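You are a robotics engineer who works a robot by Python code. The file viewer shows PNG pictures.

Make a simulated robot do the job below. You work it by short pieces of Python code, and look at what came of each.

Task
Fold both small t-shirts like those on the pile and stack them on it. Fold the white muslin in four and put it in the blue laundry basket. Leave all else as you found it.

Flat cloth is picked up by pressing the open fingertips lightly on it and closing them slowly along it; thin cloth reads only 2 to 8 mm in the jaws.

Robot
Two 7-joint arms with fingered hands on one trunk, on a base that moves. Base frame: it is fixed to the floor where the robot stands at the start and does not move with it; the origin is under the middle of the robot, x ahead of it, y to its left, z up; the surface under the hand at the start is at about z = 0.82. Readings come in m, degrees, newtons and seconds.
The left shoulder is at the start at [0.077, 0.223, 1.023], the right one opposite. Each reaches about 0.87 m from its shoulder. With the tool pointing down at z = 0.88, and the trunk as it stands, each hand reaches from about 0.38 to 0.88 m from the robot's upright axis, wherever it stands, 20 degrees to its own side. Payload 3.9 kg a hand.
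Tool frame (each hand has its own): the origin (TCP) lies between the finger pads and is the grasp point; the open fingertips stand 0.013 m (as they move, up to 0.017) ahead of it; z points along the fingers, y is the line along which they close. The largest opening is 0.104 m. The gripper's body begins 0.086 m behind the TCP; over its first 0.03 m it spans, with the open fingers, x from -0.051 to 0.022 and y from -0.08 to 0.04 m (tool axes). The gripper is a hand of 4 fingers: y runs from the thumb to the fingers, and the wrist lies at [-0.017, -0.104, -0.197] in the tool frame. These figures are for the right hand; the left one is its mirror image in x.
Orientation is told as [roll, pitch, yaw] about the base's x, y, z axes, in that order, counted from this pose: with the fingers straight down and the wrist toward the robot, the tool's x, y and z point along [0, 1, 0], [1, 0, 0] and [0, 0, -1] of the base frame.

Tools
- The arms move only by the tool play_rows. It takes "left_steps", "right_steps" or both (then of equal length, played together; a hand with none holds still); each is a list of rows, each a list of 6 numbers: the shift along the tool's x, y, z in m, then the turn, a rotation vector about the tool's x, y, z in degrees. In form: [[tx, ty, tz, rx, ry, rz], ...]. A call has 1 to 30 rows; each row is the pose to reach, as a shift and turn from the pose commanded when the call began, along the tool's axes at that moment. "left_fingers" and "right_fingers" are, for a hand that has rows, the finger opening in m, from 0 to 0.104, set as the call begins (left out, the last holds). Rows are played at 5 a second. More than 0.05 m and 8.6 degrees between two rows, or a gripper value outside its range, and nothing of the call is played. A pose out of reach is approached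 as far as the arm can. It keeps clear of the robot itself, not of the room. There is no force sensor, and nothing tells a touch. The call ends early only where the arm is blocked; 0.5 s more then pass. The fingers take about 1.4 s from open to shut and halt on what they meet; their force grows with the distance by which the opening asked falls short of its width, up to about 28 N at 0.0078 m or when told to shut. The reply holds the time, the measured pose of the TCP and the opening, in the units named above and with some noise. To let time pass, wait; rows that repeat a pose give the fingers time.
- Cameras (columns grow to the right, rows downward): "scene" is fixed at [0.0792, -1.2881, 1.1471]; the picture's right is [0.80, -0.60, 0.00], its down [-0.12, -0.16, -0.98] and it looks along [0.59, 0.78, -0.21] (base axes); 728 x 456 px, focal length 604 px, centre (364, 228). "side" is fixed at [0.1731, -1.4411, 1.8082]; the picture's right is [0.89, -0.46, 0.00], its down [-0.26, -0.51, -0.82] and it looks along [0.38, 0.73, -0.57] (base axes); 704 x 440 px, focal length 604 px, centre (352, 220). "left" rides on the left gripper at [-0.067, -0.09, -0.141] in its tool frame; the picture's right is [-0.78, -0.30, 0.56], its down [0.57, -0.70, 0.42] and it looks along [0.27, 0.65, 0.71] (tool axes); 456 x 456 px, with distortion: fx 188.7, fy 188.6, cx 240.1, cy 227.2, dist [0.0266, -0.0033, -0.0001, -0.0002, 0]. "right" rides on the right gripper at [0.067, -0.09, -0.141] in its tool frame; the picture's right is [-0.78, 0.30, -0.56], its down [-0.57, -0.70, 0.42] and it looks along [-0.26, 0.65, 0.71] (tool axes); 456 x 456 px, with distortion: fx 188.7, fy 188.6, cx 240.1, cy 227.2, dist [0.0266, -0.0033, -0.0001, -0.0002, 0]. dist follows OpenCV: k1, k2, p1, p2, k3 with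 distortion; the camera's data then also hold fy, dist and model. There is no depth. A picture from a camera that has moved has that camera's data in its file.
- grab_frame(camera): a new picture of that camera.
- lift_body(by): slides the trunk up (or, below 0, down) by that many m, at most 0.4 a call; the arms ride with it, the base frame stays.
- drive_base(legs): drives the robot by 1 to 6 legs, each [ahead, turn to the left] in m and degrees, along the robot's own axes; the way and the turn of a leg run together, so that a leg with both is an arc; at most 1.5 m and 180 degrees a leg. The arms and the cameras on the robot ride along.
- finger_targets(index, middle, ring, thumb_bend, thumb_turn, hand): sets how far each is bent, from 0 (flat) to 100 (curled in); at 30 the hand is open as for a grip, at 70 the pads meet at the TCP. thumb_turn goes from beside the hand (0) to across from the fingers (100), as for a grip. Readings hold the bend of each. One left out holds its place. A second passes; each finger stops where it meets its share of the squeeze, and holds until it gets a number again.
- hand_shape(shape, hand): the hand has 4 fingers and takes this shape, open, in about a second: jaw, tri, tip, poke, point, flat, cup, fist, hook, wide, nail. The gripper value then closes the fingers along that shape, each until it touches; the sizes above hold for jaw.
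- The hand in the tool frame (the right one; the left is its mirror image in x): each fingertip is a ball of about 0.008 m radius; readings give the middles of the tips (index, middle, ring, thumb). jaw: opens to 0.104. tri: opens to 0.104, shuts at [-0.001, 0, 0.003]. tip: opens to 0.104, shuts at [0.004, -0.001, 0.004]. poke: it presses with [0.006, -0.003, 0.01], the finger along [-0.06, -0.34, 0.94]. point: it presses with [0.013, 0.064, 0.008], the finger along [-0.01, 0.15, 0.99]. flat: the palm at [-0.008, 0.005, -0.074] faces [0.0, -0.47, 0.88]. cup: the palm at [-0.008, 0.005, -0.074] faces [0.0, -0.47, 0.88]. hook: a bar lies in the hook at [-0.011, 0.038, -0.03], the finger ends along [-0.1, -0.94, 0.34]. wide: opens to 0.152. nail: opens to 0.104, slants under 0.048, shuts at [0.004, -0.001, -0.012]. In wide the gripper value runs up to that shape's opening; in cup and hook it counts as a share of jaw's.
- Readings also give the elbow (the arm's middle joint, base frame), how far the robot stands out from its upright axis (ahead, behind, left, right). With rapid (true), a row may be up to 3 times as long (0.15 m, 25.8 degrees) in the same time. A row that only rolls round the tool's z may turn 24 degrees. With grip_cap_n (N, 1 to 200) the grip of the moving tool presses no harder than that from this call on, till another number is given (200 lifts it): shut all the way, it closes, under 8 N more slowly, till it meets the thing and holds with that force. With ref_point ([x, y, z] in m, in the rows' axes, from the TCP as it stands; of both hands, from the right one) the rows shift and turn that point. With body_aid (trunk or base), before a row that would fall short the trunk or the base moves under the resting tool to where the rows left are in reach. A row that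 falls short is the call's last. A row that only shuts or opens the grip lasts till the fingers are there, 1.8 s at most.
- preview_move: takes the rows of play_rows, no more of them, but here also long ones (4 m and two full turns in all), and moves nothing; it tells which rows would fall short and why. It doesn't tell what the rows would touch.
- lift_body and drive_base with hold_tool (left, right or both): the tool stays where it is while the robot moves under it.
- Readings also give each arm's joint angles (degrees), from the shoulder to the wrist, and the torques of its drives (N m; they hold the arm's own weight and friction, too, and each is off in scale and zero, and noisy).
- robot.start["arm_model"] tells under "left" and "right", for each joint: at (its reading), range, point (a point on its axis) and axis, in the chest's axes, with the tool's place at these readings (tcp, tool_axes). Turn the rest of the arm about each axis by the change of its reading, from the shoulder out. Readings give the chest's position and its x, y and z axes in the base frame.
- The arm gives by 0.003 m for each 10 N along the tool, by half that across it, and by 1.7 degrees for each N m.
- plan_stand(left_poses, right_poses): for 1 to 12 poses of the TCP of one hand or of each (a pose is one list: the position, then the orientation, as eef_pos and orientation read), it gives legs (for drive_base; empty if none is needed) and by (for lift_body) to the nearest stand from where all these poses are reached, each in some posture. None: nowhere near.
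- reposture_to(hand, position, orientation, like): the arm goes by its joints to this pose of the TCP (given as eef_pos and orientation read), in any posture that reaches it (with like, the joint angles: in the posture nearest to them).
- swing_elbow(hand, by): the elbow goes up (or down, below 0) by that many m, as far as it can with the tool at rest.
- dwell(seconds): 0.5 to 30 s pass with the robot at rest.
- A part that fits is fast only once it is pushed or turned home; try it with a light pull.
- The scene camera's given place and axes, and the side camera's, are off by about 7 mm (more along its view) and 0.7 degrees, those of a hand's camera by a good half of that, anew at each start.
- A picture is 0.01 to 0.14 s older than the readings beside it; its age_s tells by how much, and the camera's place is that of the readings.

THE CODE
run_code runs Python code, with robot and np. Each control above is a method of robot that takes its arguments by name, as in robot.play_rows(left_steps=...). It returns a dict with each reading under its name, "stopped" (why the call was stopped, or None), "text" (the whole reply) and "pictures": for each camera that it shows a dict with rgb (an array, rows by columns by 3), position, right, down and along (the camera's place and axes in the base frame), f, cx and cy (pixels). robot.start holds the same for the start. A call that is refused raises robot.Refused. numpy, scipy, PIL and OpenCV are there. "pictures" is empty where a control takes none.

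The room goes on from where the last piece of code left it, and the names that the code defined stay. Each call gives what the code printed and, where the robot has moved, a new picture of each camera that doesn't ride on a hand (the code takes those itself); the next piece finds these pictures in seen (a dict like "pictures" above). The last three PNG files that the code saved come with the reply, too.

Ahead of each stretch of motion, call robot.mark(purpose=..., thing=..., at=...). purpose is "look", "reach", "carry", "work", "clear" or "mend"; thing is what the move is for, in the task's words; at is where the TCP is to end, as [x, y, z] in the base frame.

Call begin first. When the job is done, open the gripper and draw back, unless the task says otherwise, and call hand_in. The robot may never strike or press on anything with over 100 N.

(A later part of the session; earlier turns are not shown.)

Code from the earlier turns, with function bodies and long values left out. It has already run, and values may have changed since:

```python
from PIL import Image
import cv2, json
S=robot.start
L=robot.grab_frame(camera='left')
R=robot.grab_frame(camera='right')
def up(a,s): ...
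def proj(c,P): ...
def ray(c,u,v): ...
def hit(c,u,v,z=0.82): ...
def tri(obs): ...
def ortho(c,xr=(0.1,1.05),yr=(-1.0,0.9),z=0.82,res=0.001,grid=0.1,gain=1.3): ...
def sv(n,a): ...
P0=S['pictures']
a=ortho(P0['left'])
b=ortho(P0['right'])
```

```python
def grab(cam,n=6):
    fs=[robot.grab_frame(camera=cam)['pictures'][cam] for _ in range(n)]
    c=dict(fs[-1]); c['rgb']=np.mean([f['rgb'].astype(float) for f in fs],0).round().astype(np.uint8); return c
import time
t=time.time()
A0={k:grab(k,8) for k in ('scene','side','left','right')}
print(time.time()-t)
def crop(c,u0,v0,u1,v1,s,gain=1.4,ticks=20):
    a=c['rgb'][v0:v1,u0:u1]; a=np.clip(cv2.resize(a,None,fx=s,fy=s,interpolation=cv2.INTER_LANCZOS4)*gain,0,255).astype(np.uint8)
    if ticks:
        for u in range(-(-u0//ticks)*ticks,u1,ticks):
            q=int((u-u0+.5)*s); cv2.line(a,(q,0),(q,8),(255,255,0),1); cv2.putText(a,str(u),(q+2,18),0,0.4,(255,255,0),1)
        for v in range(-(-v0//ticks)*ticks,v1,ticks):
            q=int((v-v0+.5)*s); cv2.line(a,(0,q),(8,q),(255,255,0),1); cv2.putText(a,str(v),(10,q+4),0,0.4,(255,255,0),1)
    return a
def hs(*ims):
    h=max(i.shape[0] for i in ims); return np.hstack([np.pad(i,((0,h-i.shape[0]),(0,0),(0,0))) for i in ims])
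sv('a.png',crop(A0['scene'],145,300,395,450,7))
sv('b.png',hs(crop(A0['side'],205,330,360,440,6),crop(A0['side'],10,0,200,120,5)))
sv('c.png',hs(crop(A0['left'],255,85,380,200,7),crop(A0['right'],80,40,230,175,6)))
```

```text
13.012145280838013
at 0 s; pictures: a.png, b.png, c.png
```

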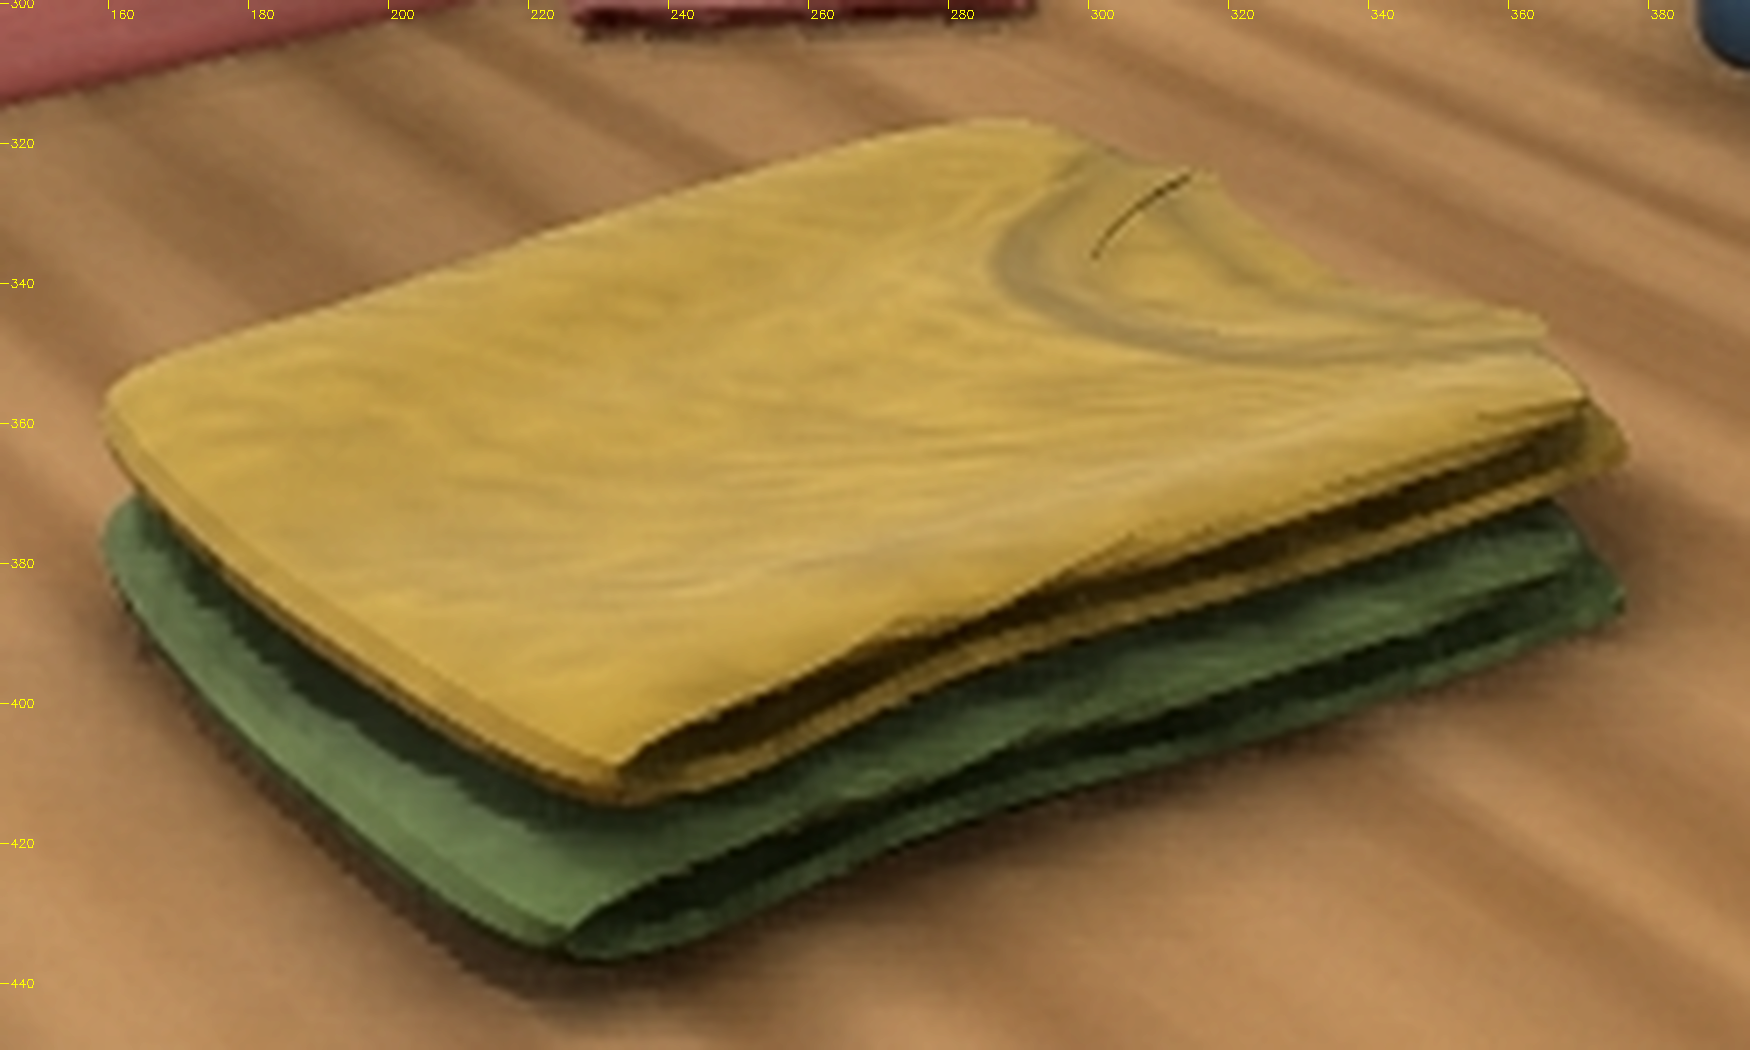

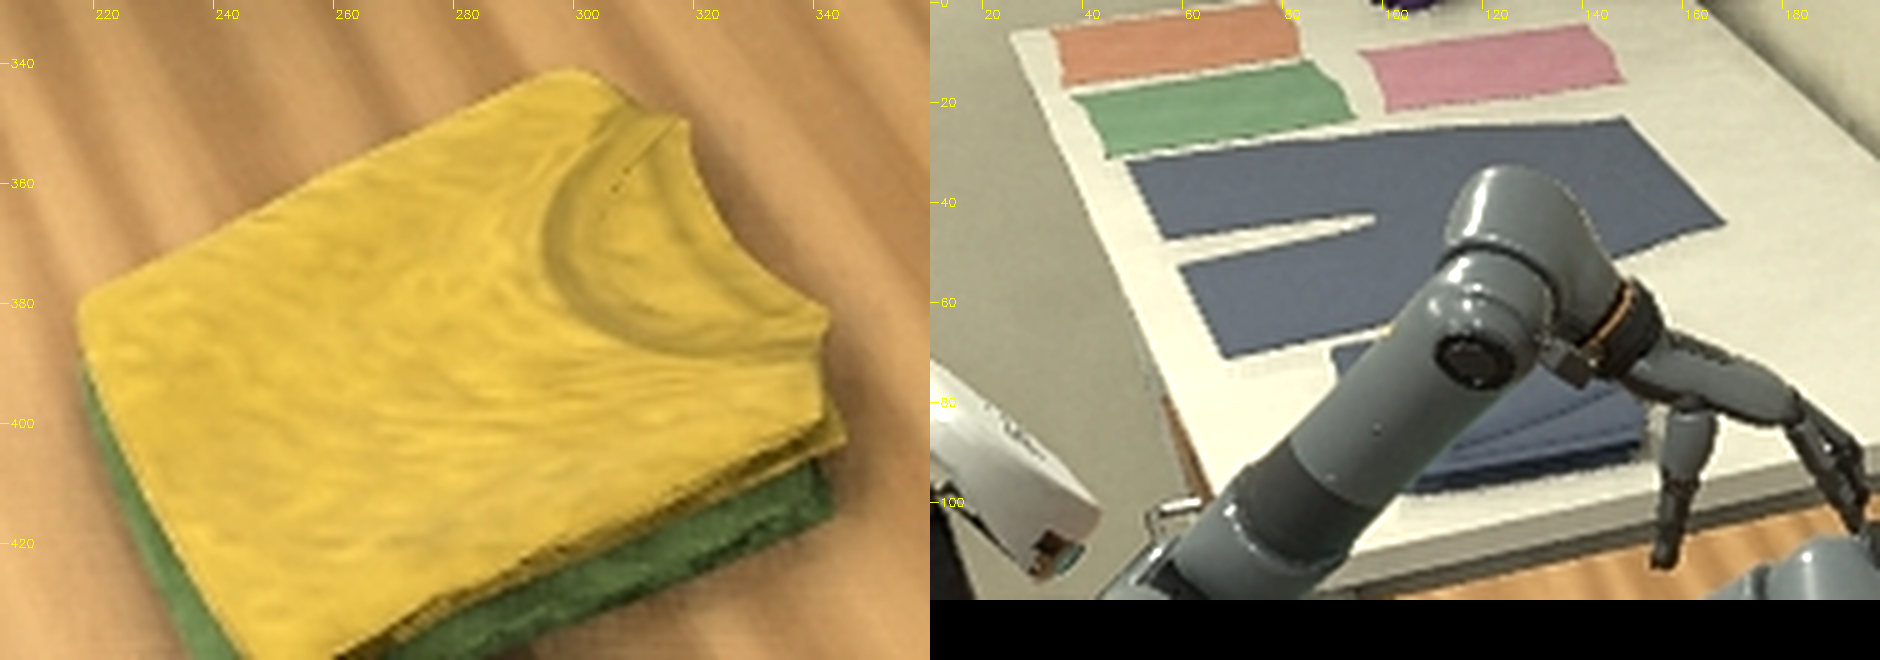

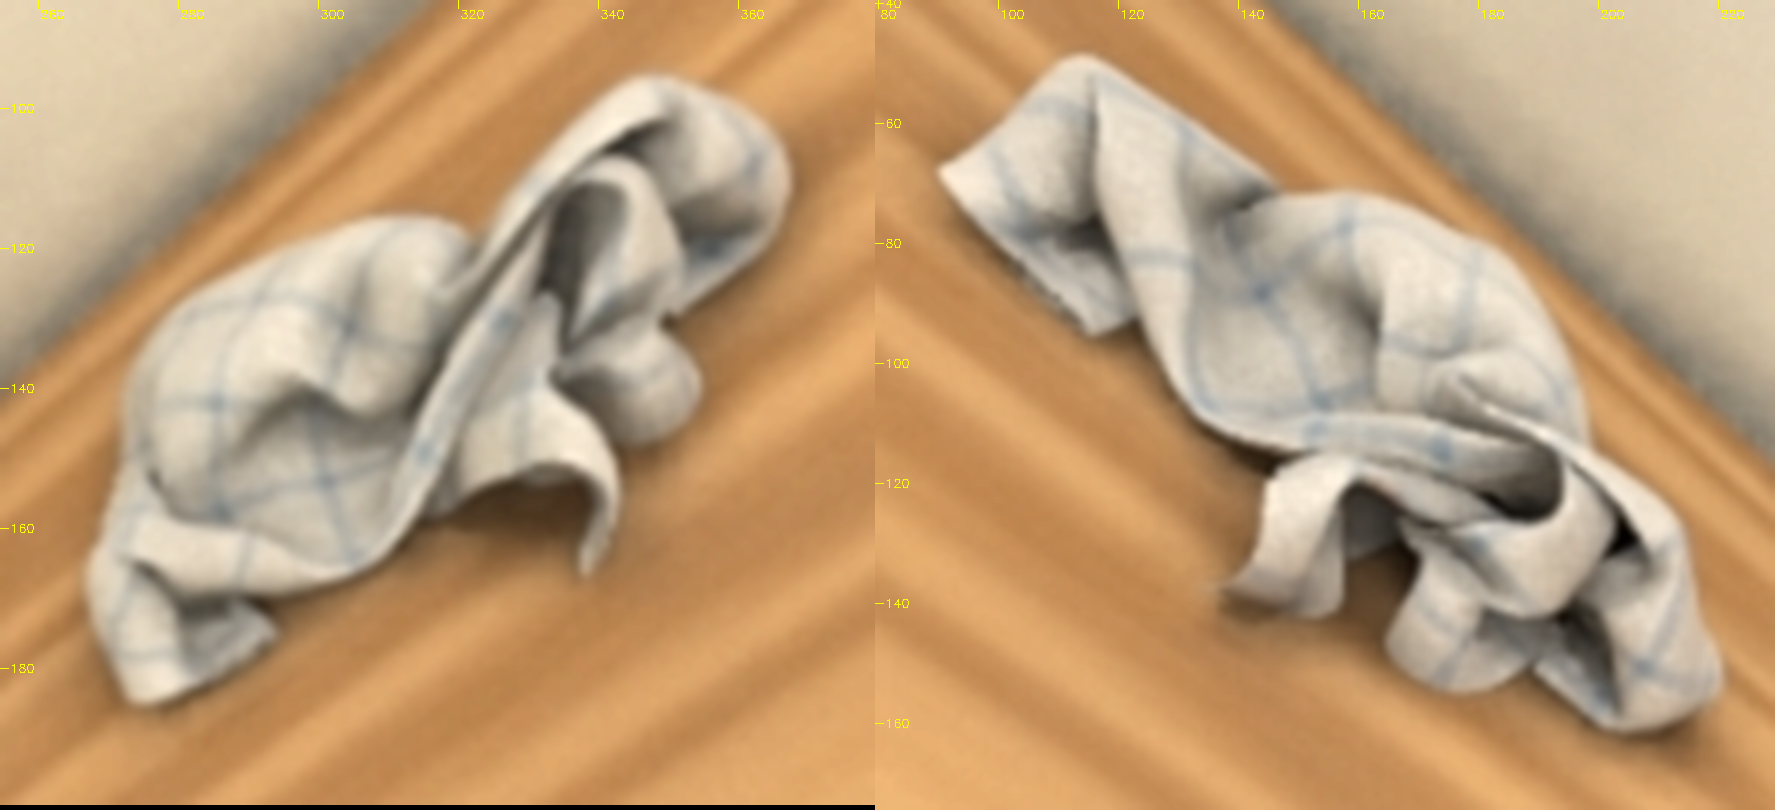

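```python
from scipy.spatial.transform import Rotation as Ro, Slerp
from scipy.optimize import least_squares
def o2p(cam,q,r): return proj(P0[cam],[1.05-r*.001,0.9-q*.001,0.82])
F={'side':dict(rLT=(812,490),rLB=(872,576),rCL=(1013,367),rCR=(1121,362),rRT=(1332,467),rRB=(1281,557),rRA=(1244,543),rHR=(1256,806),tHL=(284,849),tHR=(615,835),tCL=(368,395),tCR=(478,391),tRT=(689,494),TFL=(48,124),TFR=(1788,51)),
'scene':dict(rLT=(828,518),rLB=(885,600),rCL=(1032,395),rCR=(1133,389),rRT=(1345,484),rRB=(1294,574),rRA=(1257,563),rHR=(1269,826),rHL=(943,843),tRT=(730,531),tRB=(668,610),tLT=(200,551),tCR=(513,430),TFR=(1787,75)),
'left':dict(tLT=(185,509),tLB=(242,595),tLA=(281,579),tCR=(493,387),tRT=(700,489),tRB=(648,583),tRA=(610,570)),
'right':dict(rLT=(821,486),rLB=(882,577),rLA=(918,562),rRT=(1355,468),rRB=(1300,564),rRA=(1258,551))}
OB={c:{k:o2p(c,*v) for k,v in d.items()} for c,d in F.items()}
OB['left']['rLT']=np.array([439.5,160]);OB['right']['tRT']=np.array([49,157.5])
names=sorted({k for d in OB.values() for k in d}); cams=list(OB)
def pert(c,p):
    c=dict(c);M=Ro.from_rotvec(p[3:]).as_matrix()
    c['position']=c['position']+p[:3]
    for k in('right','down','along'):c[k]=M@c[k]
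    return c
x0=np.concatenate([np.zeros(24),[0.82]]+[next(hit(P0[c],*OB[c][n])[:2] for c in cams if n in OB[c]) for n in names])
def res(x):
    r=[];pts=x[25:].reshape(-1,2)
    for i,c in enumerate(cams):
        p=x[6*i:6*i+6];cc=pert(P0[c],p);s=1 if i<2 else .6
        r+=list(p[:3]/(.005*s))+list(p[3:]/np.radians(.5*s))
        for n,uv in OB[c].items():
            r+=list((proj(cc,[*pts[names.index(n)],x[24]+(0 if n[0]=='T' else .004)])-uv)/0.8)
    r.append((x[24]-.82)/.005);return np.array(r)
so=least_squares(res,x0);x=so.x
print(so.cost,x[24]);print(np.round(x[:24].reshape(4,6)*[1000,1000,1000,57.3,57.3,57.3],2))
PT={n:p for n,p in zip(names,x[25:].reshape(-1,2))}
for n in names:print(n,PT[n].round(3))
CAL={c:x[6*i:6*i+6] for i,c in enumerate(cams[:2])}
def cal(c,name): return pert(c,CAL[name]) if name in CAL else c
sc,sd=cal(A0['scene'],'scene'),cal(A0['side'],'side')
for n,a,b in [('collarL',(318,324.5),(319,349.5)),('collarR',(365,345),(342.5,383)),('nearL',(159.5,356),(217,380)),('shR',(371,357),(341.5,398)),('hemR',(377,364),(345.5,403)),('shL',(290,316.5),(300,341))]:
    p,e=tri([(sc,*a),(sd,*b)]);print(n,p.round(3),np.round(e,4))
print('nearR',hit(sc,234,409,.85))
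sv('a.png',hs(ortho(sd,(.22,.6),(-.85,-.5),.86,.0005,.05),ortho(sc,(.22,.6),(-.85,-.5),.86,.0005,.05)))
sv('b.png',ortho(sd,(-.4,.6),(-.5,.8),.22,.001,.1))
```

```text
22.36902920181218 0.8198868377063407
[[-1.22 -2.01  1.15 -0.04  0.1  -0.15]
 [-2.06  3.07  3.17  0.15 -0.11 -1.01]
 [-0.43 -1.41 -0.31 -0.01  0.09  0.12]
 [ 1.61  1.03 -1.2  -0.09  0.04  0.6 ]]
TFL [0.927 0.843]
TFR [ 0.997 -0.892]
rCL [ 0.681 -0.124]
rCR [ 0.685 -0.23 ]
rHL [ 0.229 -0.031]
rHR [ 0.241 -0.362]
rLA [ 0.489 -0.016]
rLB [0.474 0.02 ]
rLT [0.561 0.08 ]
rRA [ 0.505 -0.352]
rRB [ 0.492 -0.392]
rRT [ 0.583 -0.442]
tCL [0.655 0.518]
tCR [0.657 0.405]
tHL [0.203 0.604]
tHR [0.216 0.275]
tLA [0.468 0.613]
tLB [0.453 0.652]
tLT [0.537 0.708]
tRA [0.478 0.289]
tRB [0.467 0.25 ]
tRT [0.557 0.2  ]
collarL [ 0.517 -0.621  0.849] [0.0014 0.0014]
collarR [ 0.52  -0.725  0.852] [0.0023 0.0023]
nearL [ 0.3   -0.608  0.857] [0.001 0.001]
shR [ 0.502 -0.758  0.852] [0.0014 0.0014]
hemR [ 0.506 -0.766  0.845] [0.0022 0.0022]
shL [ 0.489 -0.59   0.859] [0.0003 0.0003]
nearR [ 0.31749196 -0.76619767  0.85      ]
at 0 s; pictures: a.png, b.png
```

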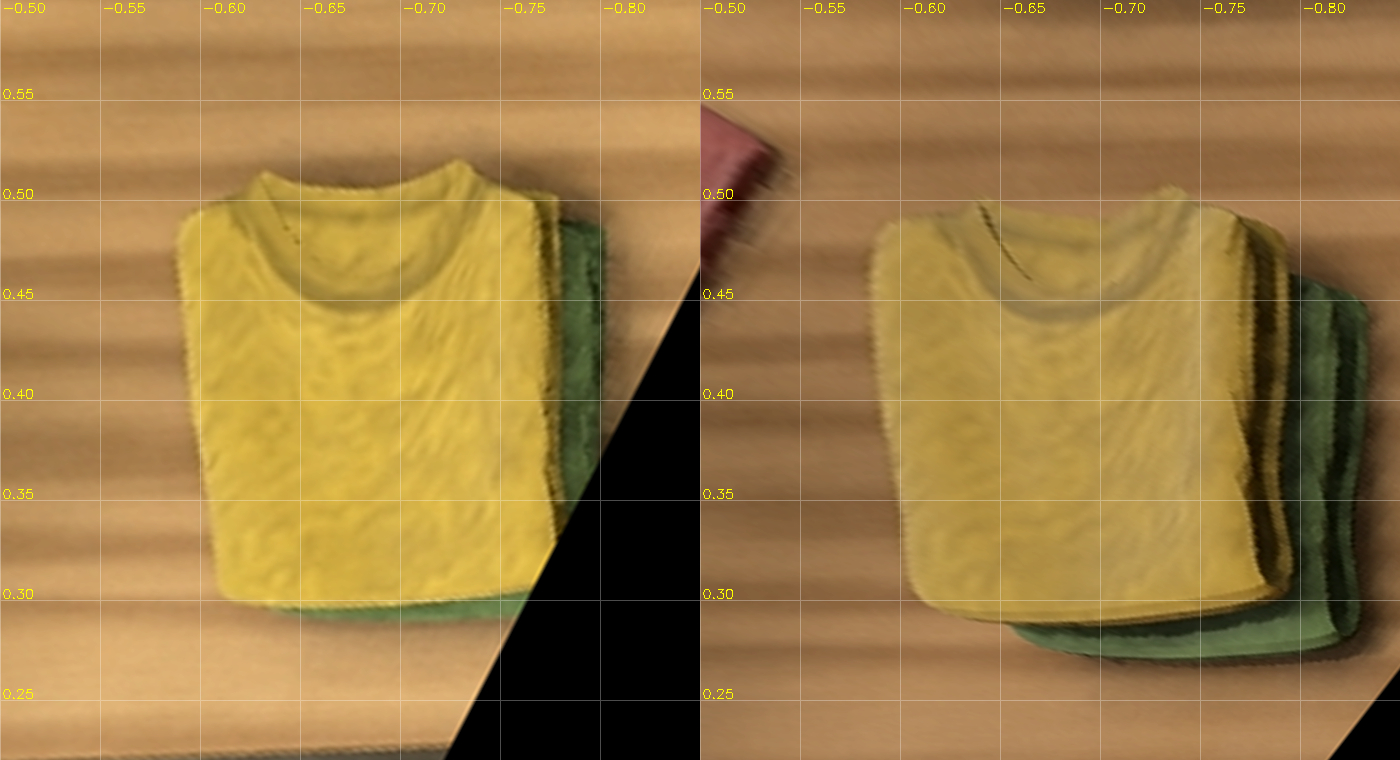

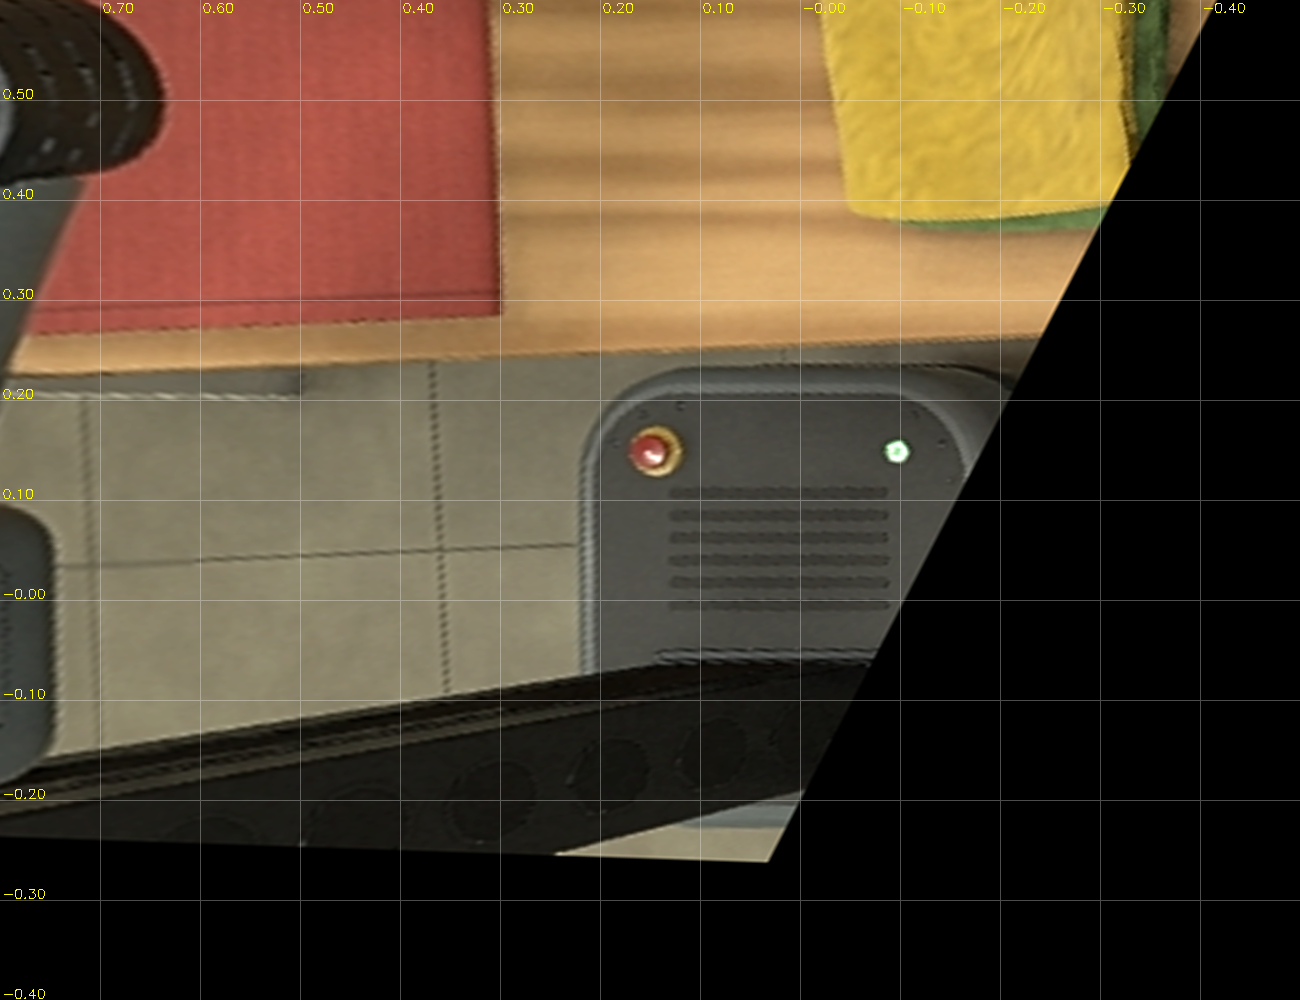

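```python
AM=S['arm_model']
R0=np.array([[0,1,0],[1,0,0],[0,0,-1.]]).T
def RM(o): return Ro.from_euler('xyz',o,degrees=True).as_matrix()@R0
def EU(M): return Ro.from_matrix(M@R0.T).as_euler('xyz',degrees=True)
def rod(a,t):
    K=np.array([[0,-a[2],a[1]],[a[2],0,-a[0]],[-a[1],a[0],0]]);return np.eye(3)+np.sin(t)*K+(1-np.cos(t))*K@K
MD={}
for h in('left','right'):
    m=AM[h];ax=np.array(m['axis']);ax/=np.linalg.norm(ax,axis=1)[:,None]
    MD[h]=dict(at=np.radians(m['at']),rg=np.radians(m['range']),pt=np.array(m['point']),ax=ax,tcp=np.array(m['tcp']),R=Ro.from_matrix(np.array(m['tool_axes']).T).as_matrix())
def fk(h,q):
    m=MD[h];M=np.eye(3);t=np.zeros(3);ps=[];as_=[]
    for i in range(7):
        ps.append(M@m['pt'][i]+t);as_.append(M@m['ax'][i])
        Q=rod(m['ax'][i],q[i]-m['at'][i]);t=t+M@(m['pt'][i]-Q@m['pt'][i]);M=M@Q
    return M@m['tcp']+t,M@m['R'],np.array(ps),np.array(as_)
def ik(h,p,M,q0,it=60):
    rg=MD[h]['rg'];q=q0.copy();mid=rg.mean(1);hw=(rg[:,1]-rg[:,0])/2
    for k in range(it):
        pp,MM,ps,ax=fk(h,q);e=np.r_[p-pp,0.25*Ro.from_matrix(M@MM.T).as_rotvec()]
        J=np.vstack([np.cross(ax,pp-ps).T,0.25*ax.T]);Ji=J.T@np.linalg.inv(J@J.T+1e-4*np.eye(6))
        g=-((q-mid)/hw)**5/hw*(0.5 if k<it-12 else 0)
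        dq=Ji@e+(np.eye(7)-Ji@J)@g;dq*=min(1,.3/(np.abs(dq).max()+1e-9));q=np.clip(q+dq,rg[:,0]+.02,rg[:,1]-.02)
    pp,MM,ps,ax=fk(h,q);e=np.r_[p-pp,0.25*Ro.from_matrix(M@MM.T).as_rotvec()]
    return q,np.linalg.norm(e),np.degrees(np.minimum(q-rg[:,0],rg[:,1]-q)),ps
def Rz(d): return Ro.from_euler('z',d,degrees=True).as_matrix()
def tochest(st,p,M):
    B=Rz(st[2]);return B.T@(np.array(p)-[st[0],st[1],st[3]]),B.T@M
def seeds(h):
    a=MD['left']['at'];b=MD['right']['at'];mir=np.array([1,1,-1,1,-1,1,-1.])
    return [a,b*mir] if h=='left' else [b,a*mir]
def test(h,st,p,o):
    pc,Mc=tochest(st,p,RM(o));out=[]
    for s in seeds(h):
        q,e,mg,ps=ik(h,pc,Mc,s);out.append('%s'%('  --  ' if e>.002 else '%3.0f/j%d'%(mg.min(),mg.argmin()+1)+' ez%.2f'%(ps[3,2]+st[3])))
    return ' | '.join(out)
# mirror check
for sg in ([1,1,-1,1,-1,1,-1],[1,1,1,1,1,1,1],[1,1,-1,1,-1,-1,-1]):
    print(sg,fk('right',MD['left']['at']*sg)[0].round(3))
for st in [(-.15,-.2,2,1.02),(-.15,-.2,2,1.15),(-.08,-.2,2,1.15),(-.08,-.2,2,1.28),(0,0,0,1.25),(-.1,0,0,1.2),(-.1,0,-20,1.2)]:
    print(st)
    for h,p,o in [('left',(.255,-.345,.835),(0,0,-88)),('left',(.25,-.225,.85),(25,0,-88)),('right',(.55,-.41,.835),(0,0,65)),('right',(.55,-.15,.85),(0,0,90)),('right',(.245,-.048,.835),(0,0,92)),('left',(.54,.055,.835),(0,0,-60)),('left',(.55,-.215,.85),(0,0,-88))]:
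        print('  ',h,p,o,test(h,st,p,o))
```

```text
[1, 1, -1, 1, -1, 1, -1] [ 0.356 -0.366  0.183]
[1, 1, 1, 1, 1, 1, 1] [ 0.486 -0.358 -0.011]
[1, 1, -1, 1, -1, -1, -1] [ 0.314 -0.141 -0.193]
(-0.15, -0.2, 2, 1.02)
   left (0.255, -0.345, 0.835) (0, 0, -88)  26/j4 ez0.97 |   --  
   left (0.25, -0.225, 0.85) (25, 0, -88)   --   |   --  
   right (0.55, -0.41, 0.835) (0, 0, 65)   --   |  27/j6 ez0.93
   right (0.55, -0.15, 0.85) (0, 0, 90)   --   |  28/j6 ez1.01
   right (0.245, -0.048, 0.835) (0, 0, 92)   --   |  23/j4 ez0.92
   left (0.54, 0.055, 0.835) (0, 0, -60)  40/j6 ez0.98 |  22/j2 ez1.06
   left (0.55, -0.215, 0.85) (0, 0, -88)  20/j4 ez1.04 |  18/j4 ez1.03
(-0.15, -0.2, 2, 1.15)
   left (0.255, -0.345, 0.835) (0, 0, -88)  32/j4 ez1.01 |   --  
   left (0.25, -0.225, 0.85) (25, 0, -88)   7/j4 ez0.93 |   --  
   right (0.55, -0.41, 0.835) (0, 0, 65)   --   |  34/j6 ez1.00
   right (0.55, -0.15, 0.85) (0, 0, 90)   --   |   --  
   right (0.245, -0.048, 0.835) (0, 0, 92)   --   |  30/j4 ez0.95
   left (0.54, 0.055, 0.835) (0, 0, -60)  47/j6 ez1.05 |  20/j2 ez1.11
   left (0.55, -0.215, 0.85) (0, 0, -88)   --   |   --  
(-0.08, -0.2, 2, 1.15)
   left (0.255, -0.345, 0.835) (0, 0, -88)  21/j4 ez0.98 |   --  
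   left (0.25, -0.225, 0.85) (25, 0, -88)   --   |   --  
   right (0.55, -0.41, 0.835) (0, 0, 65)   --   |  37/j6 ez0.98
   right (0.55, -0.15, 0.85) (0, 0, 90)   --   |  39/j6 ez1.02
   right (0.245, -0.048, 0.835) (0, 0, 92)   --   |  20/j4 ez0.92
   left (0.54, 0.055, 0.835) (0, 0, -60)  50/j6 ez1.03 |  12/j3 ez1.15
   left (0.55, -0.215, 0.85) (0, 0, -88)  48/j6 ez1.06 |   --  
(-0.08, -0.2, 2, 1.28)
   left (0.255, -0.345, 0.835) (0, 0, -88)  37/j4 ez1.05 |   --  
   left (0.25, -0.225, 0.85) (25, 0, -88)  17/j4 ez1.03 |   --  
   right (0.55, -0.41, 0.835) (0, 0, 65)   --   |  46/j6 ez1.07
   right (0.55, -0.15, 0.85) (0, 0, 90)   --   |  32/j2 ez1.13
   right (0.245, -0.048, 0.835) (0, 0, 92)  24/j3 ez1.32 |  36/j4 ez1.01
   left (0.54, 0.055, 0.835) (0, 0, -60)  57/j6 ez1.11 |  13/j2 ez1.19
   left (0.55, -0.215, 0.85) (0, 0, -88)  36/j2 ez1.15 |   --  
(0, 0, 0, 1.25)
   left (0.255, -0.345, 0.835) (0, 0, -88)  13/j2 ez1.09 |   4/j7 ez1.19
   left (0.25, -0.225, 0.85) (25, 0, -88)  29/j2 ez0.98 |   --  
   right (0.55, -0.41, 0.835) (0, 0, 65)   --   |  39/j6 ez1.08
   right (0.55, -0.15, 0.85) (0, 0, 90)   --   |  39/j6 ez1.06
   right (0.245, -0.048, 0.835) (0, 0, 92)  15/j4 ez1.29 |  15/j4 ez1.29
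   left (0.54, 0.055, 0.835) (0, 0, -60)  42/j4 ez1.06 |   --  
   left (0.55, -0.215, 0.85) (0, 0, -88)  25/j2 ez1.14 |   --  
(-0.1, 0, 0, 1.2)
   left (0.255, -0.345, 0.835) (0, 0, -88)  17/j2 ez1.10 |  12/j2 ez1.23
   left (0.25, -0.225, 0.85) (25, 0, -88)  35/j4 ez1.01 |   --  
   right (0.55, -0.41, 0.835) (0, 0, 65)   --   |  32/j6 ez1.09
   right (0.55, -0.15, 0.85) (0, 0, 90)   --   |  32/j6 ez1.06
   right (0.245, -0.048, 0.835) (0, 0, 92)   --   |  10/j3 ez1.35
   left (0.54, 0.055, 0.835) (0, 0, -60)  59/j2 ez1.06 |   --  
   left (0.55, -0.215, 0.85) (0, 0, -88)   --   |   --  
(-0.1, 0, -20, 1.2)
   left (0.255, -0.345, 0.835) (0, 0, -88)  40/j2 ez1.05 |   --  
   left (0.25, -0.225, 0.85) (25, 0, -88)  23/j4 ez0.98 |   --  
   right (0.55, -0.41, 0.835) (0, 0, 65)   --   |   --  
   right (0.55, -0.15, 0.85) (0, 0, 90)   --   |   --  
   right (0.245, -0.048, 0.835) (0, 0, 92)   --   |  15/j3 ez1.35
   left (0.54, 0.055, 0.835) (0, 0, -60)  42/j4 ez1.05 |   3/j3 ez1.20
   left (0.55, -0.215, 0.85) (0, 0, -88)  48/j2 ez1.09 |   --
at 0 s; pictures: none, as the robot has not moved
```

```python
def seeds(h): return [MD['left']['at'].copy(),MD['right']['at'].copy()]
for st in [(-.1,-.2,2,1.2)]:
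  for p in [(.26,-.05,.835),(.45,-.19,.835),(.55,-.41,.835),(.3,-.68,.88)]:
    for bi in (0,1):
        print(p,'AB'[bi])
        for sgn,lim in((1,211),(-1,91)):
            q=seeds('right')[bi]
            for yaw in range(0,lim,30):
                pc,Mc=tochest(st,p,RM((0,0,sgn*yaw)));q,e,mg,ps=ik('right',pc,Mc,q)
                if e<.003: print('    ',sgn*yaw,np.degrees(q).round(),'mg%.0f ez%.2f'%(mg.min(),ps[3,2]+st[3]))
```

```text
(0.26, -0.05, 0.835) A
     0 [  48.   11.  -89.  110.   10. -103.  105.] mg12 ez1.01
     30 [ 48.  22. -88. 117.  10. -82.  80.] mg27 ez1.02
     60 [ 48.  30. -84. 119.  22. -61.  49.] mg25 ez1.04
     90 [ 54.  32. -81. 117.  51. -49.   9.] mg27 ez1.07
     120 [ 60.  28. -77. 107.  84. -55. -35.] mg37 ez1.08
     150 [ 66.  19. -75.  93. 102. -71. -70.] mg42 ez1.10
     180 [ 76.   9. -81.  79. 112. -84. -98.] mg31 ez1.13
     210 [  84.   -1.  -88.   70.  115.  -94. -123.] mg21 ez1.16
     0 [  48.   11.  -89.  110.   10. -103.  105.] mg12 ez1.01
     -30 [  81.    4. -100.  105.   54. -103.  154.] mg12 ez1.14
(0.26, -0.05, 0.835) B
     0 [ 105.    5. -105.   98. -119.   72.  -53.] mg28 ez1.26
     30 [ 102.   15. -106.  107. -133.   57.  -74.] mg31 ez1.26
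     60 [  92.   27. -102.  107. -133.   38. -113.] mg31 ez1.23
     90 [ 120.   11. -126.   98. -125.   -5. -116.] mg21 ez1.33
     120 [ 123.    2. -131.   87. -142.  -30. -116.] mg16 ez1.33
     150 [ 122.   -5. -133.   75. -155.  -51. -125.] mg9 ez1.31
     180 [ 122.  -16. -135.   63. -163.  -69. -140.] mg1 ez1.28
     0 [ 105.    5. -105.   98. -119.   72.  -53.] mg28 ez1.26
     -30 [ 106.   -3. -106.   84. -102.   82.  -37.] mg20 ez1.25
     -60 [ 103.   -8. -107.   70.  -87.   90.  -23.] mg15 ez1.23
     -90 [  98.  -11. -108.   56.  -73.   96.   -7.] mg12 ez1.20
(0.45, -0.19, 0.835) A
     0 [ 44.  34. -69. 105.  16. -80.  82.] mg35 ez1.03
     30 [ 45.  43. -70. 108.  27. -58.  54.] mg36 ez1.06
     60 [ 51.  47. -70. 105.  56. -44.  13.] mg39 ez1.09
     90 [ 54.  42. -64.  94.  89. -53. -37.] mg50 ez1.10
     120 [ 59.  32. -61.  76. 102. -74. -73.] mg41 ez1.10
     150 [  70.   22.  -70.   57.  111.  -89. -104.] mg26 ez1.13
     180 [  78.    9.  -79.   39.  111. -102. -133.] mg13 ez1.14
     210 [  81.    3.  -88.   37.  106. -107. -158.] mg8 ez1.15
     0 [ 44.  34. -69. 105.  16. -80.  82.] mg35 ez1.03
     -30 [ 52.  27. -75.  98.  22. -98. 111.] mg17 ez1.05
     -60 [ 77.  23. -95.  90.  60. -99. 150.] mg16 ez1.15
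     -90 [  94.   11. -111.   74.   97.  -91.  169.] mg3 ez1.22
(0.45, -0.19, 0.835) B
     0 [  87.   39.  -99.   94. -131.   59.  -85.] mg33 ez1.22
     30 [  84.   46. -100.   94. -124.   36. -120.] mg40 ez1.22
     0 [  87.   39.  -99.   94. -131.   59.  -85.] mg33 ez1.22
     -30 [  94.   27. -107.   84. -116.   72.  -61.] mg40 ez1.24
     -60 [  94.   17. -109.   68. -101.   83.  -45.] mg32 ez1.22
     -90 [  91.   10. -109.   49.  -87.   93.  -32.] mg22 ez1.20
(0.55, -0.41, 0.835) A
     0 [ 31.  49. -45.  97.  28. -61.  52.] mg47 ez1.04
     30 [ 36.  57. -49.  94.  57. -46.  14.] mg50 ez1.08
     60 [ 42.  53. -46.  81.  88. -54. -37.] mg61 ez1.09
     90 [ 52.  44. -44.  59. 100. -76. -75.] mg39 ez1.10
     0 [ 31.  49. -45.  97.  28. -61.  52.] mg47 ez1.04
     -30 [ 35.  43. -49.  93.  18. -79.  83.] mg36 ez1.04
     -60 [ 44.  36. -55.  83.  22. -97. 109.] mg18 ez1.04
     -90 [  57.   32.  -65.   69.   42. -106.  136.] mg9 ez1.08
(0.55, -0.41, 0.835) B
     0 [  70.   64.  -88.   83. -120.   39. -125.] mg44 ez1.20
     0 [  70.   64.  -88.   83. -120.   39. -125.] mg44 ez1.20
     -30 [  79.   56.  -96.   81. -125.   58.  -88.] mg39 ez1.21
     -60 [  83.   45. -102.   69. -114.   73.  -67.] mg42 ez1.21
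     -90 [  83.   34. -104.   49. -100.   86.  -53.] mg29 ez1.19
(0.3, -0.68, 0.88) A
     0 [-27.  34.  28. 127.  48. -72.  -4.] mg17 ez0.99
     30 [-28.  47.  31. 117.  77. -73. -35.] mg27 ez1.03
     60 [-25.  64.  25. 105. 102. -78. -65.] mg37 ez1.09
     90 [-14.  81.   6.  93. 119. -85. -94.] mg30 ez1.16
     120 [  13.   90.  -27.   89.  124.  -93. -119.] mg22 ez1.19
     150 [  39.   92.  -58.   91.  118.  -98. -141.] mg17 ez1.22
     180 [  56.   92.  -79.  100.  107.  -98. -161.] mg11 ez1.24
     0 [-27.  34.  28. 127.  48. -72.  -4.] mg17 ez0.99
     -30 [-24.  26.  21. 130.  18. -78.  27.] mg14 ez0.96
     -60 [-13.  15.  16. 126.  -9. -92.  47.] mg18 ez0.92
     -90 [   3.   -2.   23.  116.  -38. -100.   57.] mg15 ez0.91
(0.3, -0.68, 0.88) B
     90 [  56.  104. -103.   81.  -24.   69.   48.] mg43 ez1.26
     120 [ 46.  96. -84.  73. -42.  86.  34.] mg29 ez1.23
     150 [ 56.  91. -89.  72. -57.  95.  16.] mg20 ez1.23
     180 [ 65.  90. -95.  78. -73.  96.  -2.] mg19 ez1.24
     210 [ 68.  93. -95.  89. -89.  95. -19.] mg20 ez1.25
     -30 [  47.  123.  -84.  120. -128.   28. -103.] mg24 ez1.33
     -60 [  35.  116.  -66.  121. -127.   55.  -74.] mg23 ez1.31
     -90 [  35.  106.  -61.  114. -119.   79.  -56.] mg30 ez1.27
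at 0 s; pictures: none, as the robot has not moved
```

```python
from scipy.interpolate import CubicSpline, PchipInterpolator
ZT=0.82
def frame(o,ang):
    B=Rz(ang);o=np.array([o[0],o[1],ZT]);return lambda u,v,h:o+B@np.array([u,v,h])
RF=frame((.235,-.1965),2.5)
def ori(yaw,tilt=0,about=0):
    # yaw about z, then a tilt about the horizontal axis with heading 'about'
    return Ro.from_rotvec(np.radians(tilt)*(Rz(about)@[1,0,0])).as_matrix()@RM((0,0,yaw))
def foldarc(Fr,ang,u,v0,vf,v1,h0,h1,top,yaw0,yaw1,tilt,n=14,u1=None):
    out=[];u1=u if u1 is None else u1
    for i in range(1,n+1):
        s=i/n;s=s*s*(3-2*s)*.6+s*.4;a=np.pi*s
        v=(v0+v1)/2+(v0-v1)/2*np.cos(a);h=h0+(h1-h0)*s+top*np.sin(a)
        out.append((Fr(u+(u1-u)*s,v,h),ori(ang+yaw0+(yaw1-yaw0)*s,tilt*s*np.sign(v0),ang)))
    return out
def chk(h,st,poses,q=None):
    q=MD['left']['at'].copy() if q is None else q;w=(999,0,0);ez=9;bad=0
    for i,(p,M) in enumerate(poses):
        q,e,mg,ps=ik(h,*tochest(st,p,M),q,60 if i==0 else 25)
        if e>.003:bad+=1
        if mg.min()<w[0]:w=(mg.min(),mg.argmin()+1,i)
        ez=min(ez,ps[3,2]+st[3])
    return 'bad%d mg%.0f/j%d@%d ez%.2f'%(bad,*w,ez)
T={'Rside L hem':('left',foldarc(RF,2.5,.022,-.135,-.09,-.045,.013,.025,.035,-90,-90,25,6)),
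'Rside R cuff':('right',foldarc(RF,2.5,.305,-.215,-.09,.035,.013,.025,.11,62,90,30,6)),
'Lside R hem':('right',foldarc(RF,2.5,.022,.135,.09,.045,.013,.025,.035,90,90,25,6)),
'Lside L cuff':('left',foldarc(RF,2.5,.305,.215,.09,-.035,.013,.03,.11,-62,-90,30,6))}
print(T['Rside R cuff'][1][-1][1][:,2])
for st in [(-.13,-.2,2,1.2),(-.1,-.2,2,1.22),(-.1,-.2,2,1.28),(-.06,-.2,2,1.28),(-.06,-.2,2,1.34)]:
    print(st,[k+': '+chk(h,st,ps) for k,(h,ps) in T.items()])
```

```text
[ 0.02180969 -0.49952411 -0.8660254 ]
(-0.13, -0.2, 2, 1.2) ['Rside L hem: bad0 mg18/j4@3 ez1.01', 'Rside R cuff: bad1 mg19/j4@4 ez1.09', 'Lside R hem: bad0 mg17/j4@3 ez1.01', 'Lside L cuff: bad2 mg14/j4@4 ez1.09']
(-0.1, -0.2, 2, 1.22) ['Rside L hem: bad0 mg16/j4@3 ez1.02', 'Rside R cuff: bad0 mg19/j2@5 ez1.10', 'Lside R hem: bad0 mg15/j4@3 ez1.01', 'Lside L cuff: bad0 mg17/j4@5 ez1.10']
(-0.1, -0.2, 2, 1.28) ['Rside L hem: bad0 mg24/j4@3 ez1.05', 'Rside R cuff: bad1 mg17/j2@5 ez1.13', 'Lside R hem: bad0 mg23/j4@3 ez1.05', 'Lside L cuff: bad1 mg13/j4@5 ez1.13']
(-0.06, -0.2, 2, 1.28) ['Rside L hem: bad0 mg18/j4@3 ez1.04', 'Rside R cuff: bad0 mg29/j2@5 ez1.12', 'Lside R hem: bad0 mg17/j4@3 ez1.04', 'Lside L cuff: bad0 mg27/j2@5 ez1.12']
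(-0.06, -0.2, 2, 1.34) ['Rside L hem: bad0 mg28/j4@3 ez1.08', 'Rside R cuff: bad1 mg21/j2@5 ez1.16', 'Lside R hem: bad0 mg27/j4@3 ez1.08', 'Lside L cuff: bad1 mg20/j2@5 ez1.16']
at 0 s; pictures: none, as the robot has not moved
```

```python
CMD={};LAST=[S]
def show(r,full=False):
    print('t=%.1f'%r['time_s'],'stopped:',r['stopped'],'chest',np.round(r['chest position'],3),'base',r['robot x, y, heading'])
    for h in('left','right'):
        s='%s p=%s o=%s w=%.4f elbow=%s'%(h,r[h+'_eef_pos'],r[h+'_orientation'],r[h+'_width'],np.round(r[h+'_elbow'],2))
        if h in CMD: s+=' err(mm)=%s'%np.round((np.array(r[h+'_eef_pos'])-CMD[h][0])*1000,1)
        print(s)
        if full: print('   q',r[h+'_joint angles'],'\n   tau',r[h+'_joint torques'],'\n   tips',r[h+'_fingertips'],r[h+'_bend'])
def sync(r=None,hands=('left','right')):
    r=r or LAST[0]
    for h in hands: CMD[h]=(np.array(r[h+'_eef_pos']),RM(r[h+'_orientation']))
def did(r): LAST[0]=r; sync(r); return r
robot.mark(purpose='reach',thing='red t-shirt',at=[0.42,-0.21,1.17])
r=did(robot.lift_body(by=0.24))
r=did(robot.drive_base(legs=[[0,68],[-0.215,0],[0,-66]]))
show(r,True);print(r['text'][:300])
B0={k:cal(grab(k,3),k) for k in('left','right')}
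sv('a.png',hs(ortho(B0['left'],(.15,.95),(-.5,.5)),ortho(B0['right'],(.15,.95),(-.85,.15))))
```

```text
t=11.3 stopped: None chest [-0.084 -0.201  1.264] base [-0.085, -0.2032, 1.3]
left p=[0.3953, 0.1662, 1.2505] o=[0.1, 0.5, 0.8] w=0.1037 elbow=[0.06 0.3  1.21] err(mm)=[0. 0. 0.]
   q [19.3, 73.9, 18.6, 127.1, 75.4, -100.4, 35.4] 
   tau [10.3, 9.43, 10.42, 0.39, -1.23, 0.75, -0.07] 
   tips [[-0.0123, 0.0588, 0.0035], [0.0113, 0.0601, 0.0042], [0.0353, 0.0603, 0.0], [0.0003, -0.06, 0.0012]] [30.0, 30.0, 30.0, 30.0, 98.0]
right p=[0.4241, -0.2223, 1.1768] o=[0.1, -0.5, 0.9] w=0.1036 elbow=[ 0.26 -0.57  1.31] err(mm)=[0. 0. 0.]
   q [81.1, 55.6, -52.5, 111.6, -115.3, 93.5, -111.3] 
   tau [14.81, 3.27, 8.05, -1.16, 0.21, -0.04, 0.04] 
   tips [[0.0121, 0.0586, 0.0037], [-0.0109, 0.0598, 0.0038], [-0.0347, 0.0597, -0.0003], [0.0004, -0.0596, 0.0005]] [30.0, 30.0, 30.0, 30.0, 98.0]
time_s: 11.3
left_eef_pos: [0.3953, 0.1662, 1.2505]
left_orientation: [0.1, 0.5, 0.8]
left_width: 0.1037
left_shape: jaw
left_bend: [30.0, 30.0, 30.0, 30.0, 98.0]
left_fingertips: [[-0.0123, 0.0588, 0.0035], [0.0113, 0.0601, 0.0042], [0.0353, 0.0603, 0.0], [0.0003, -0.06, 0.0012]]
left_joint angles:
at 11 s; pictures: scene, side, a.png
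```

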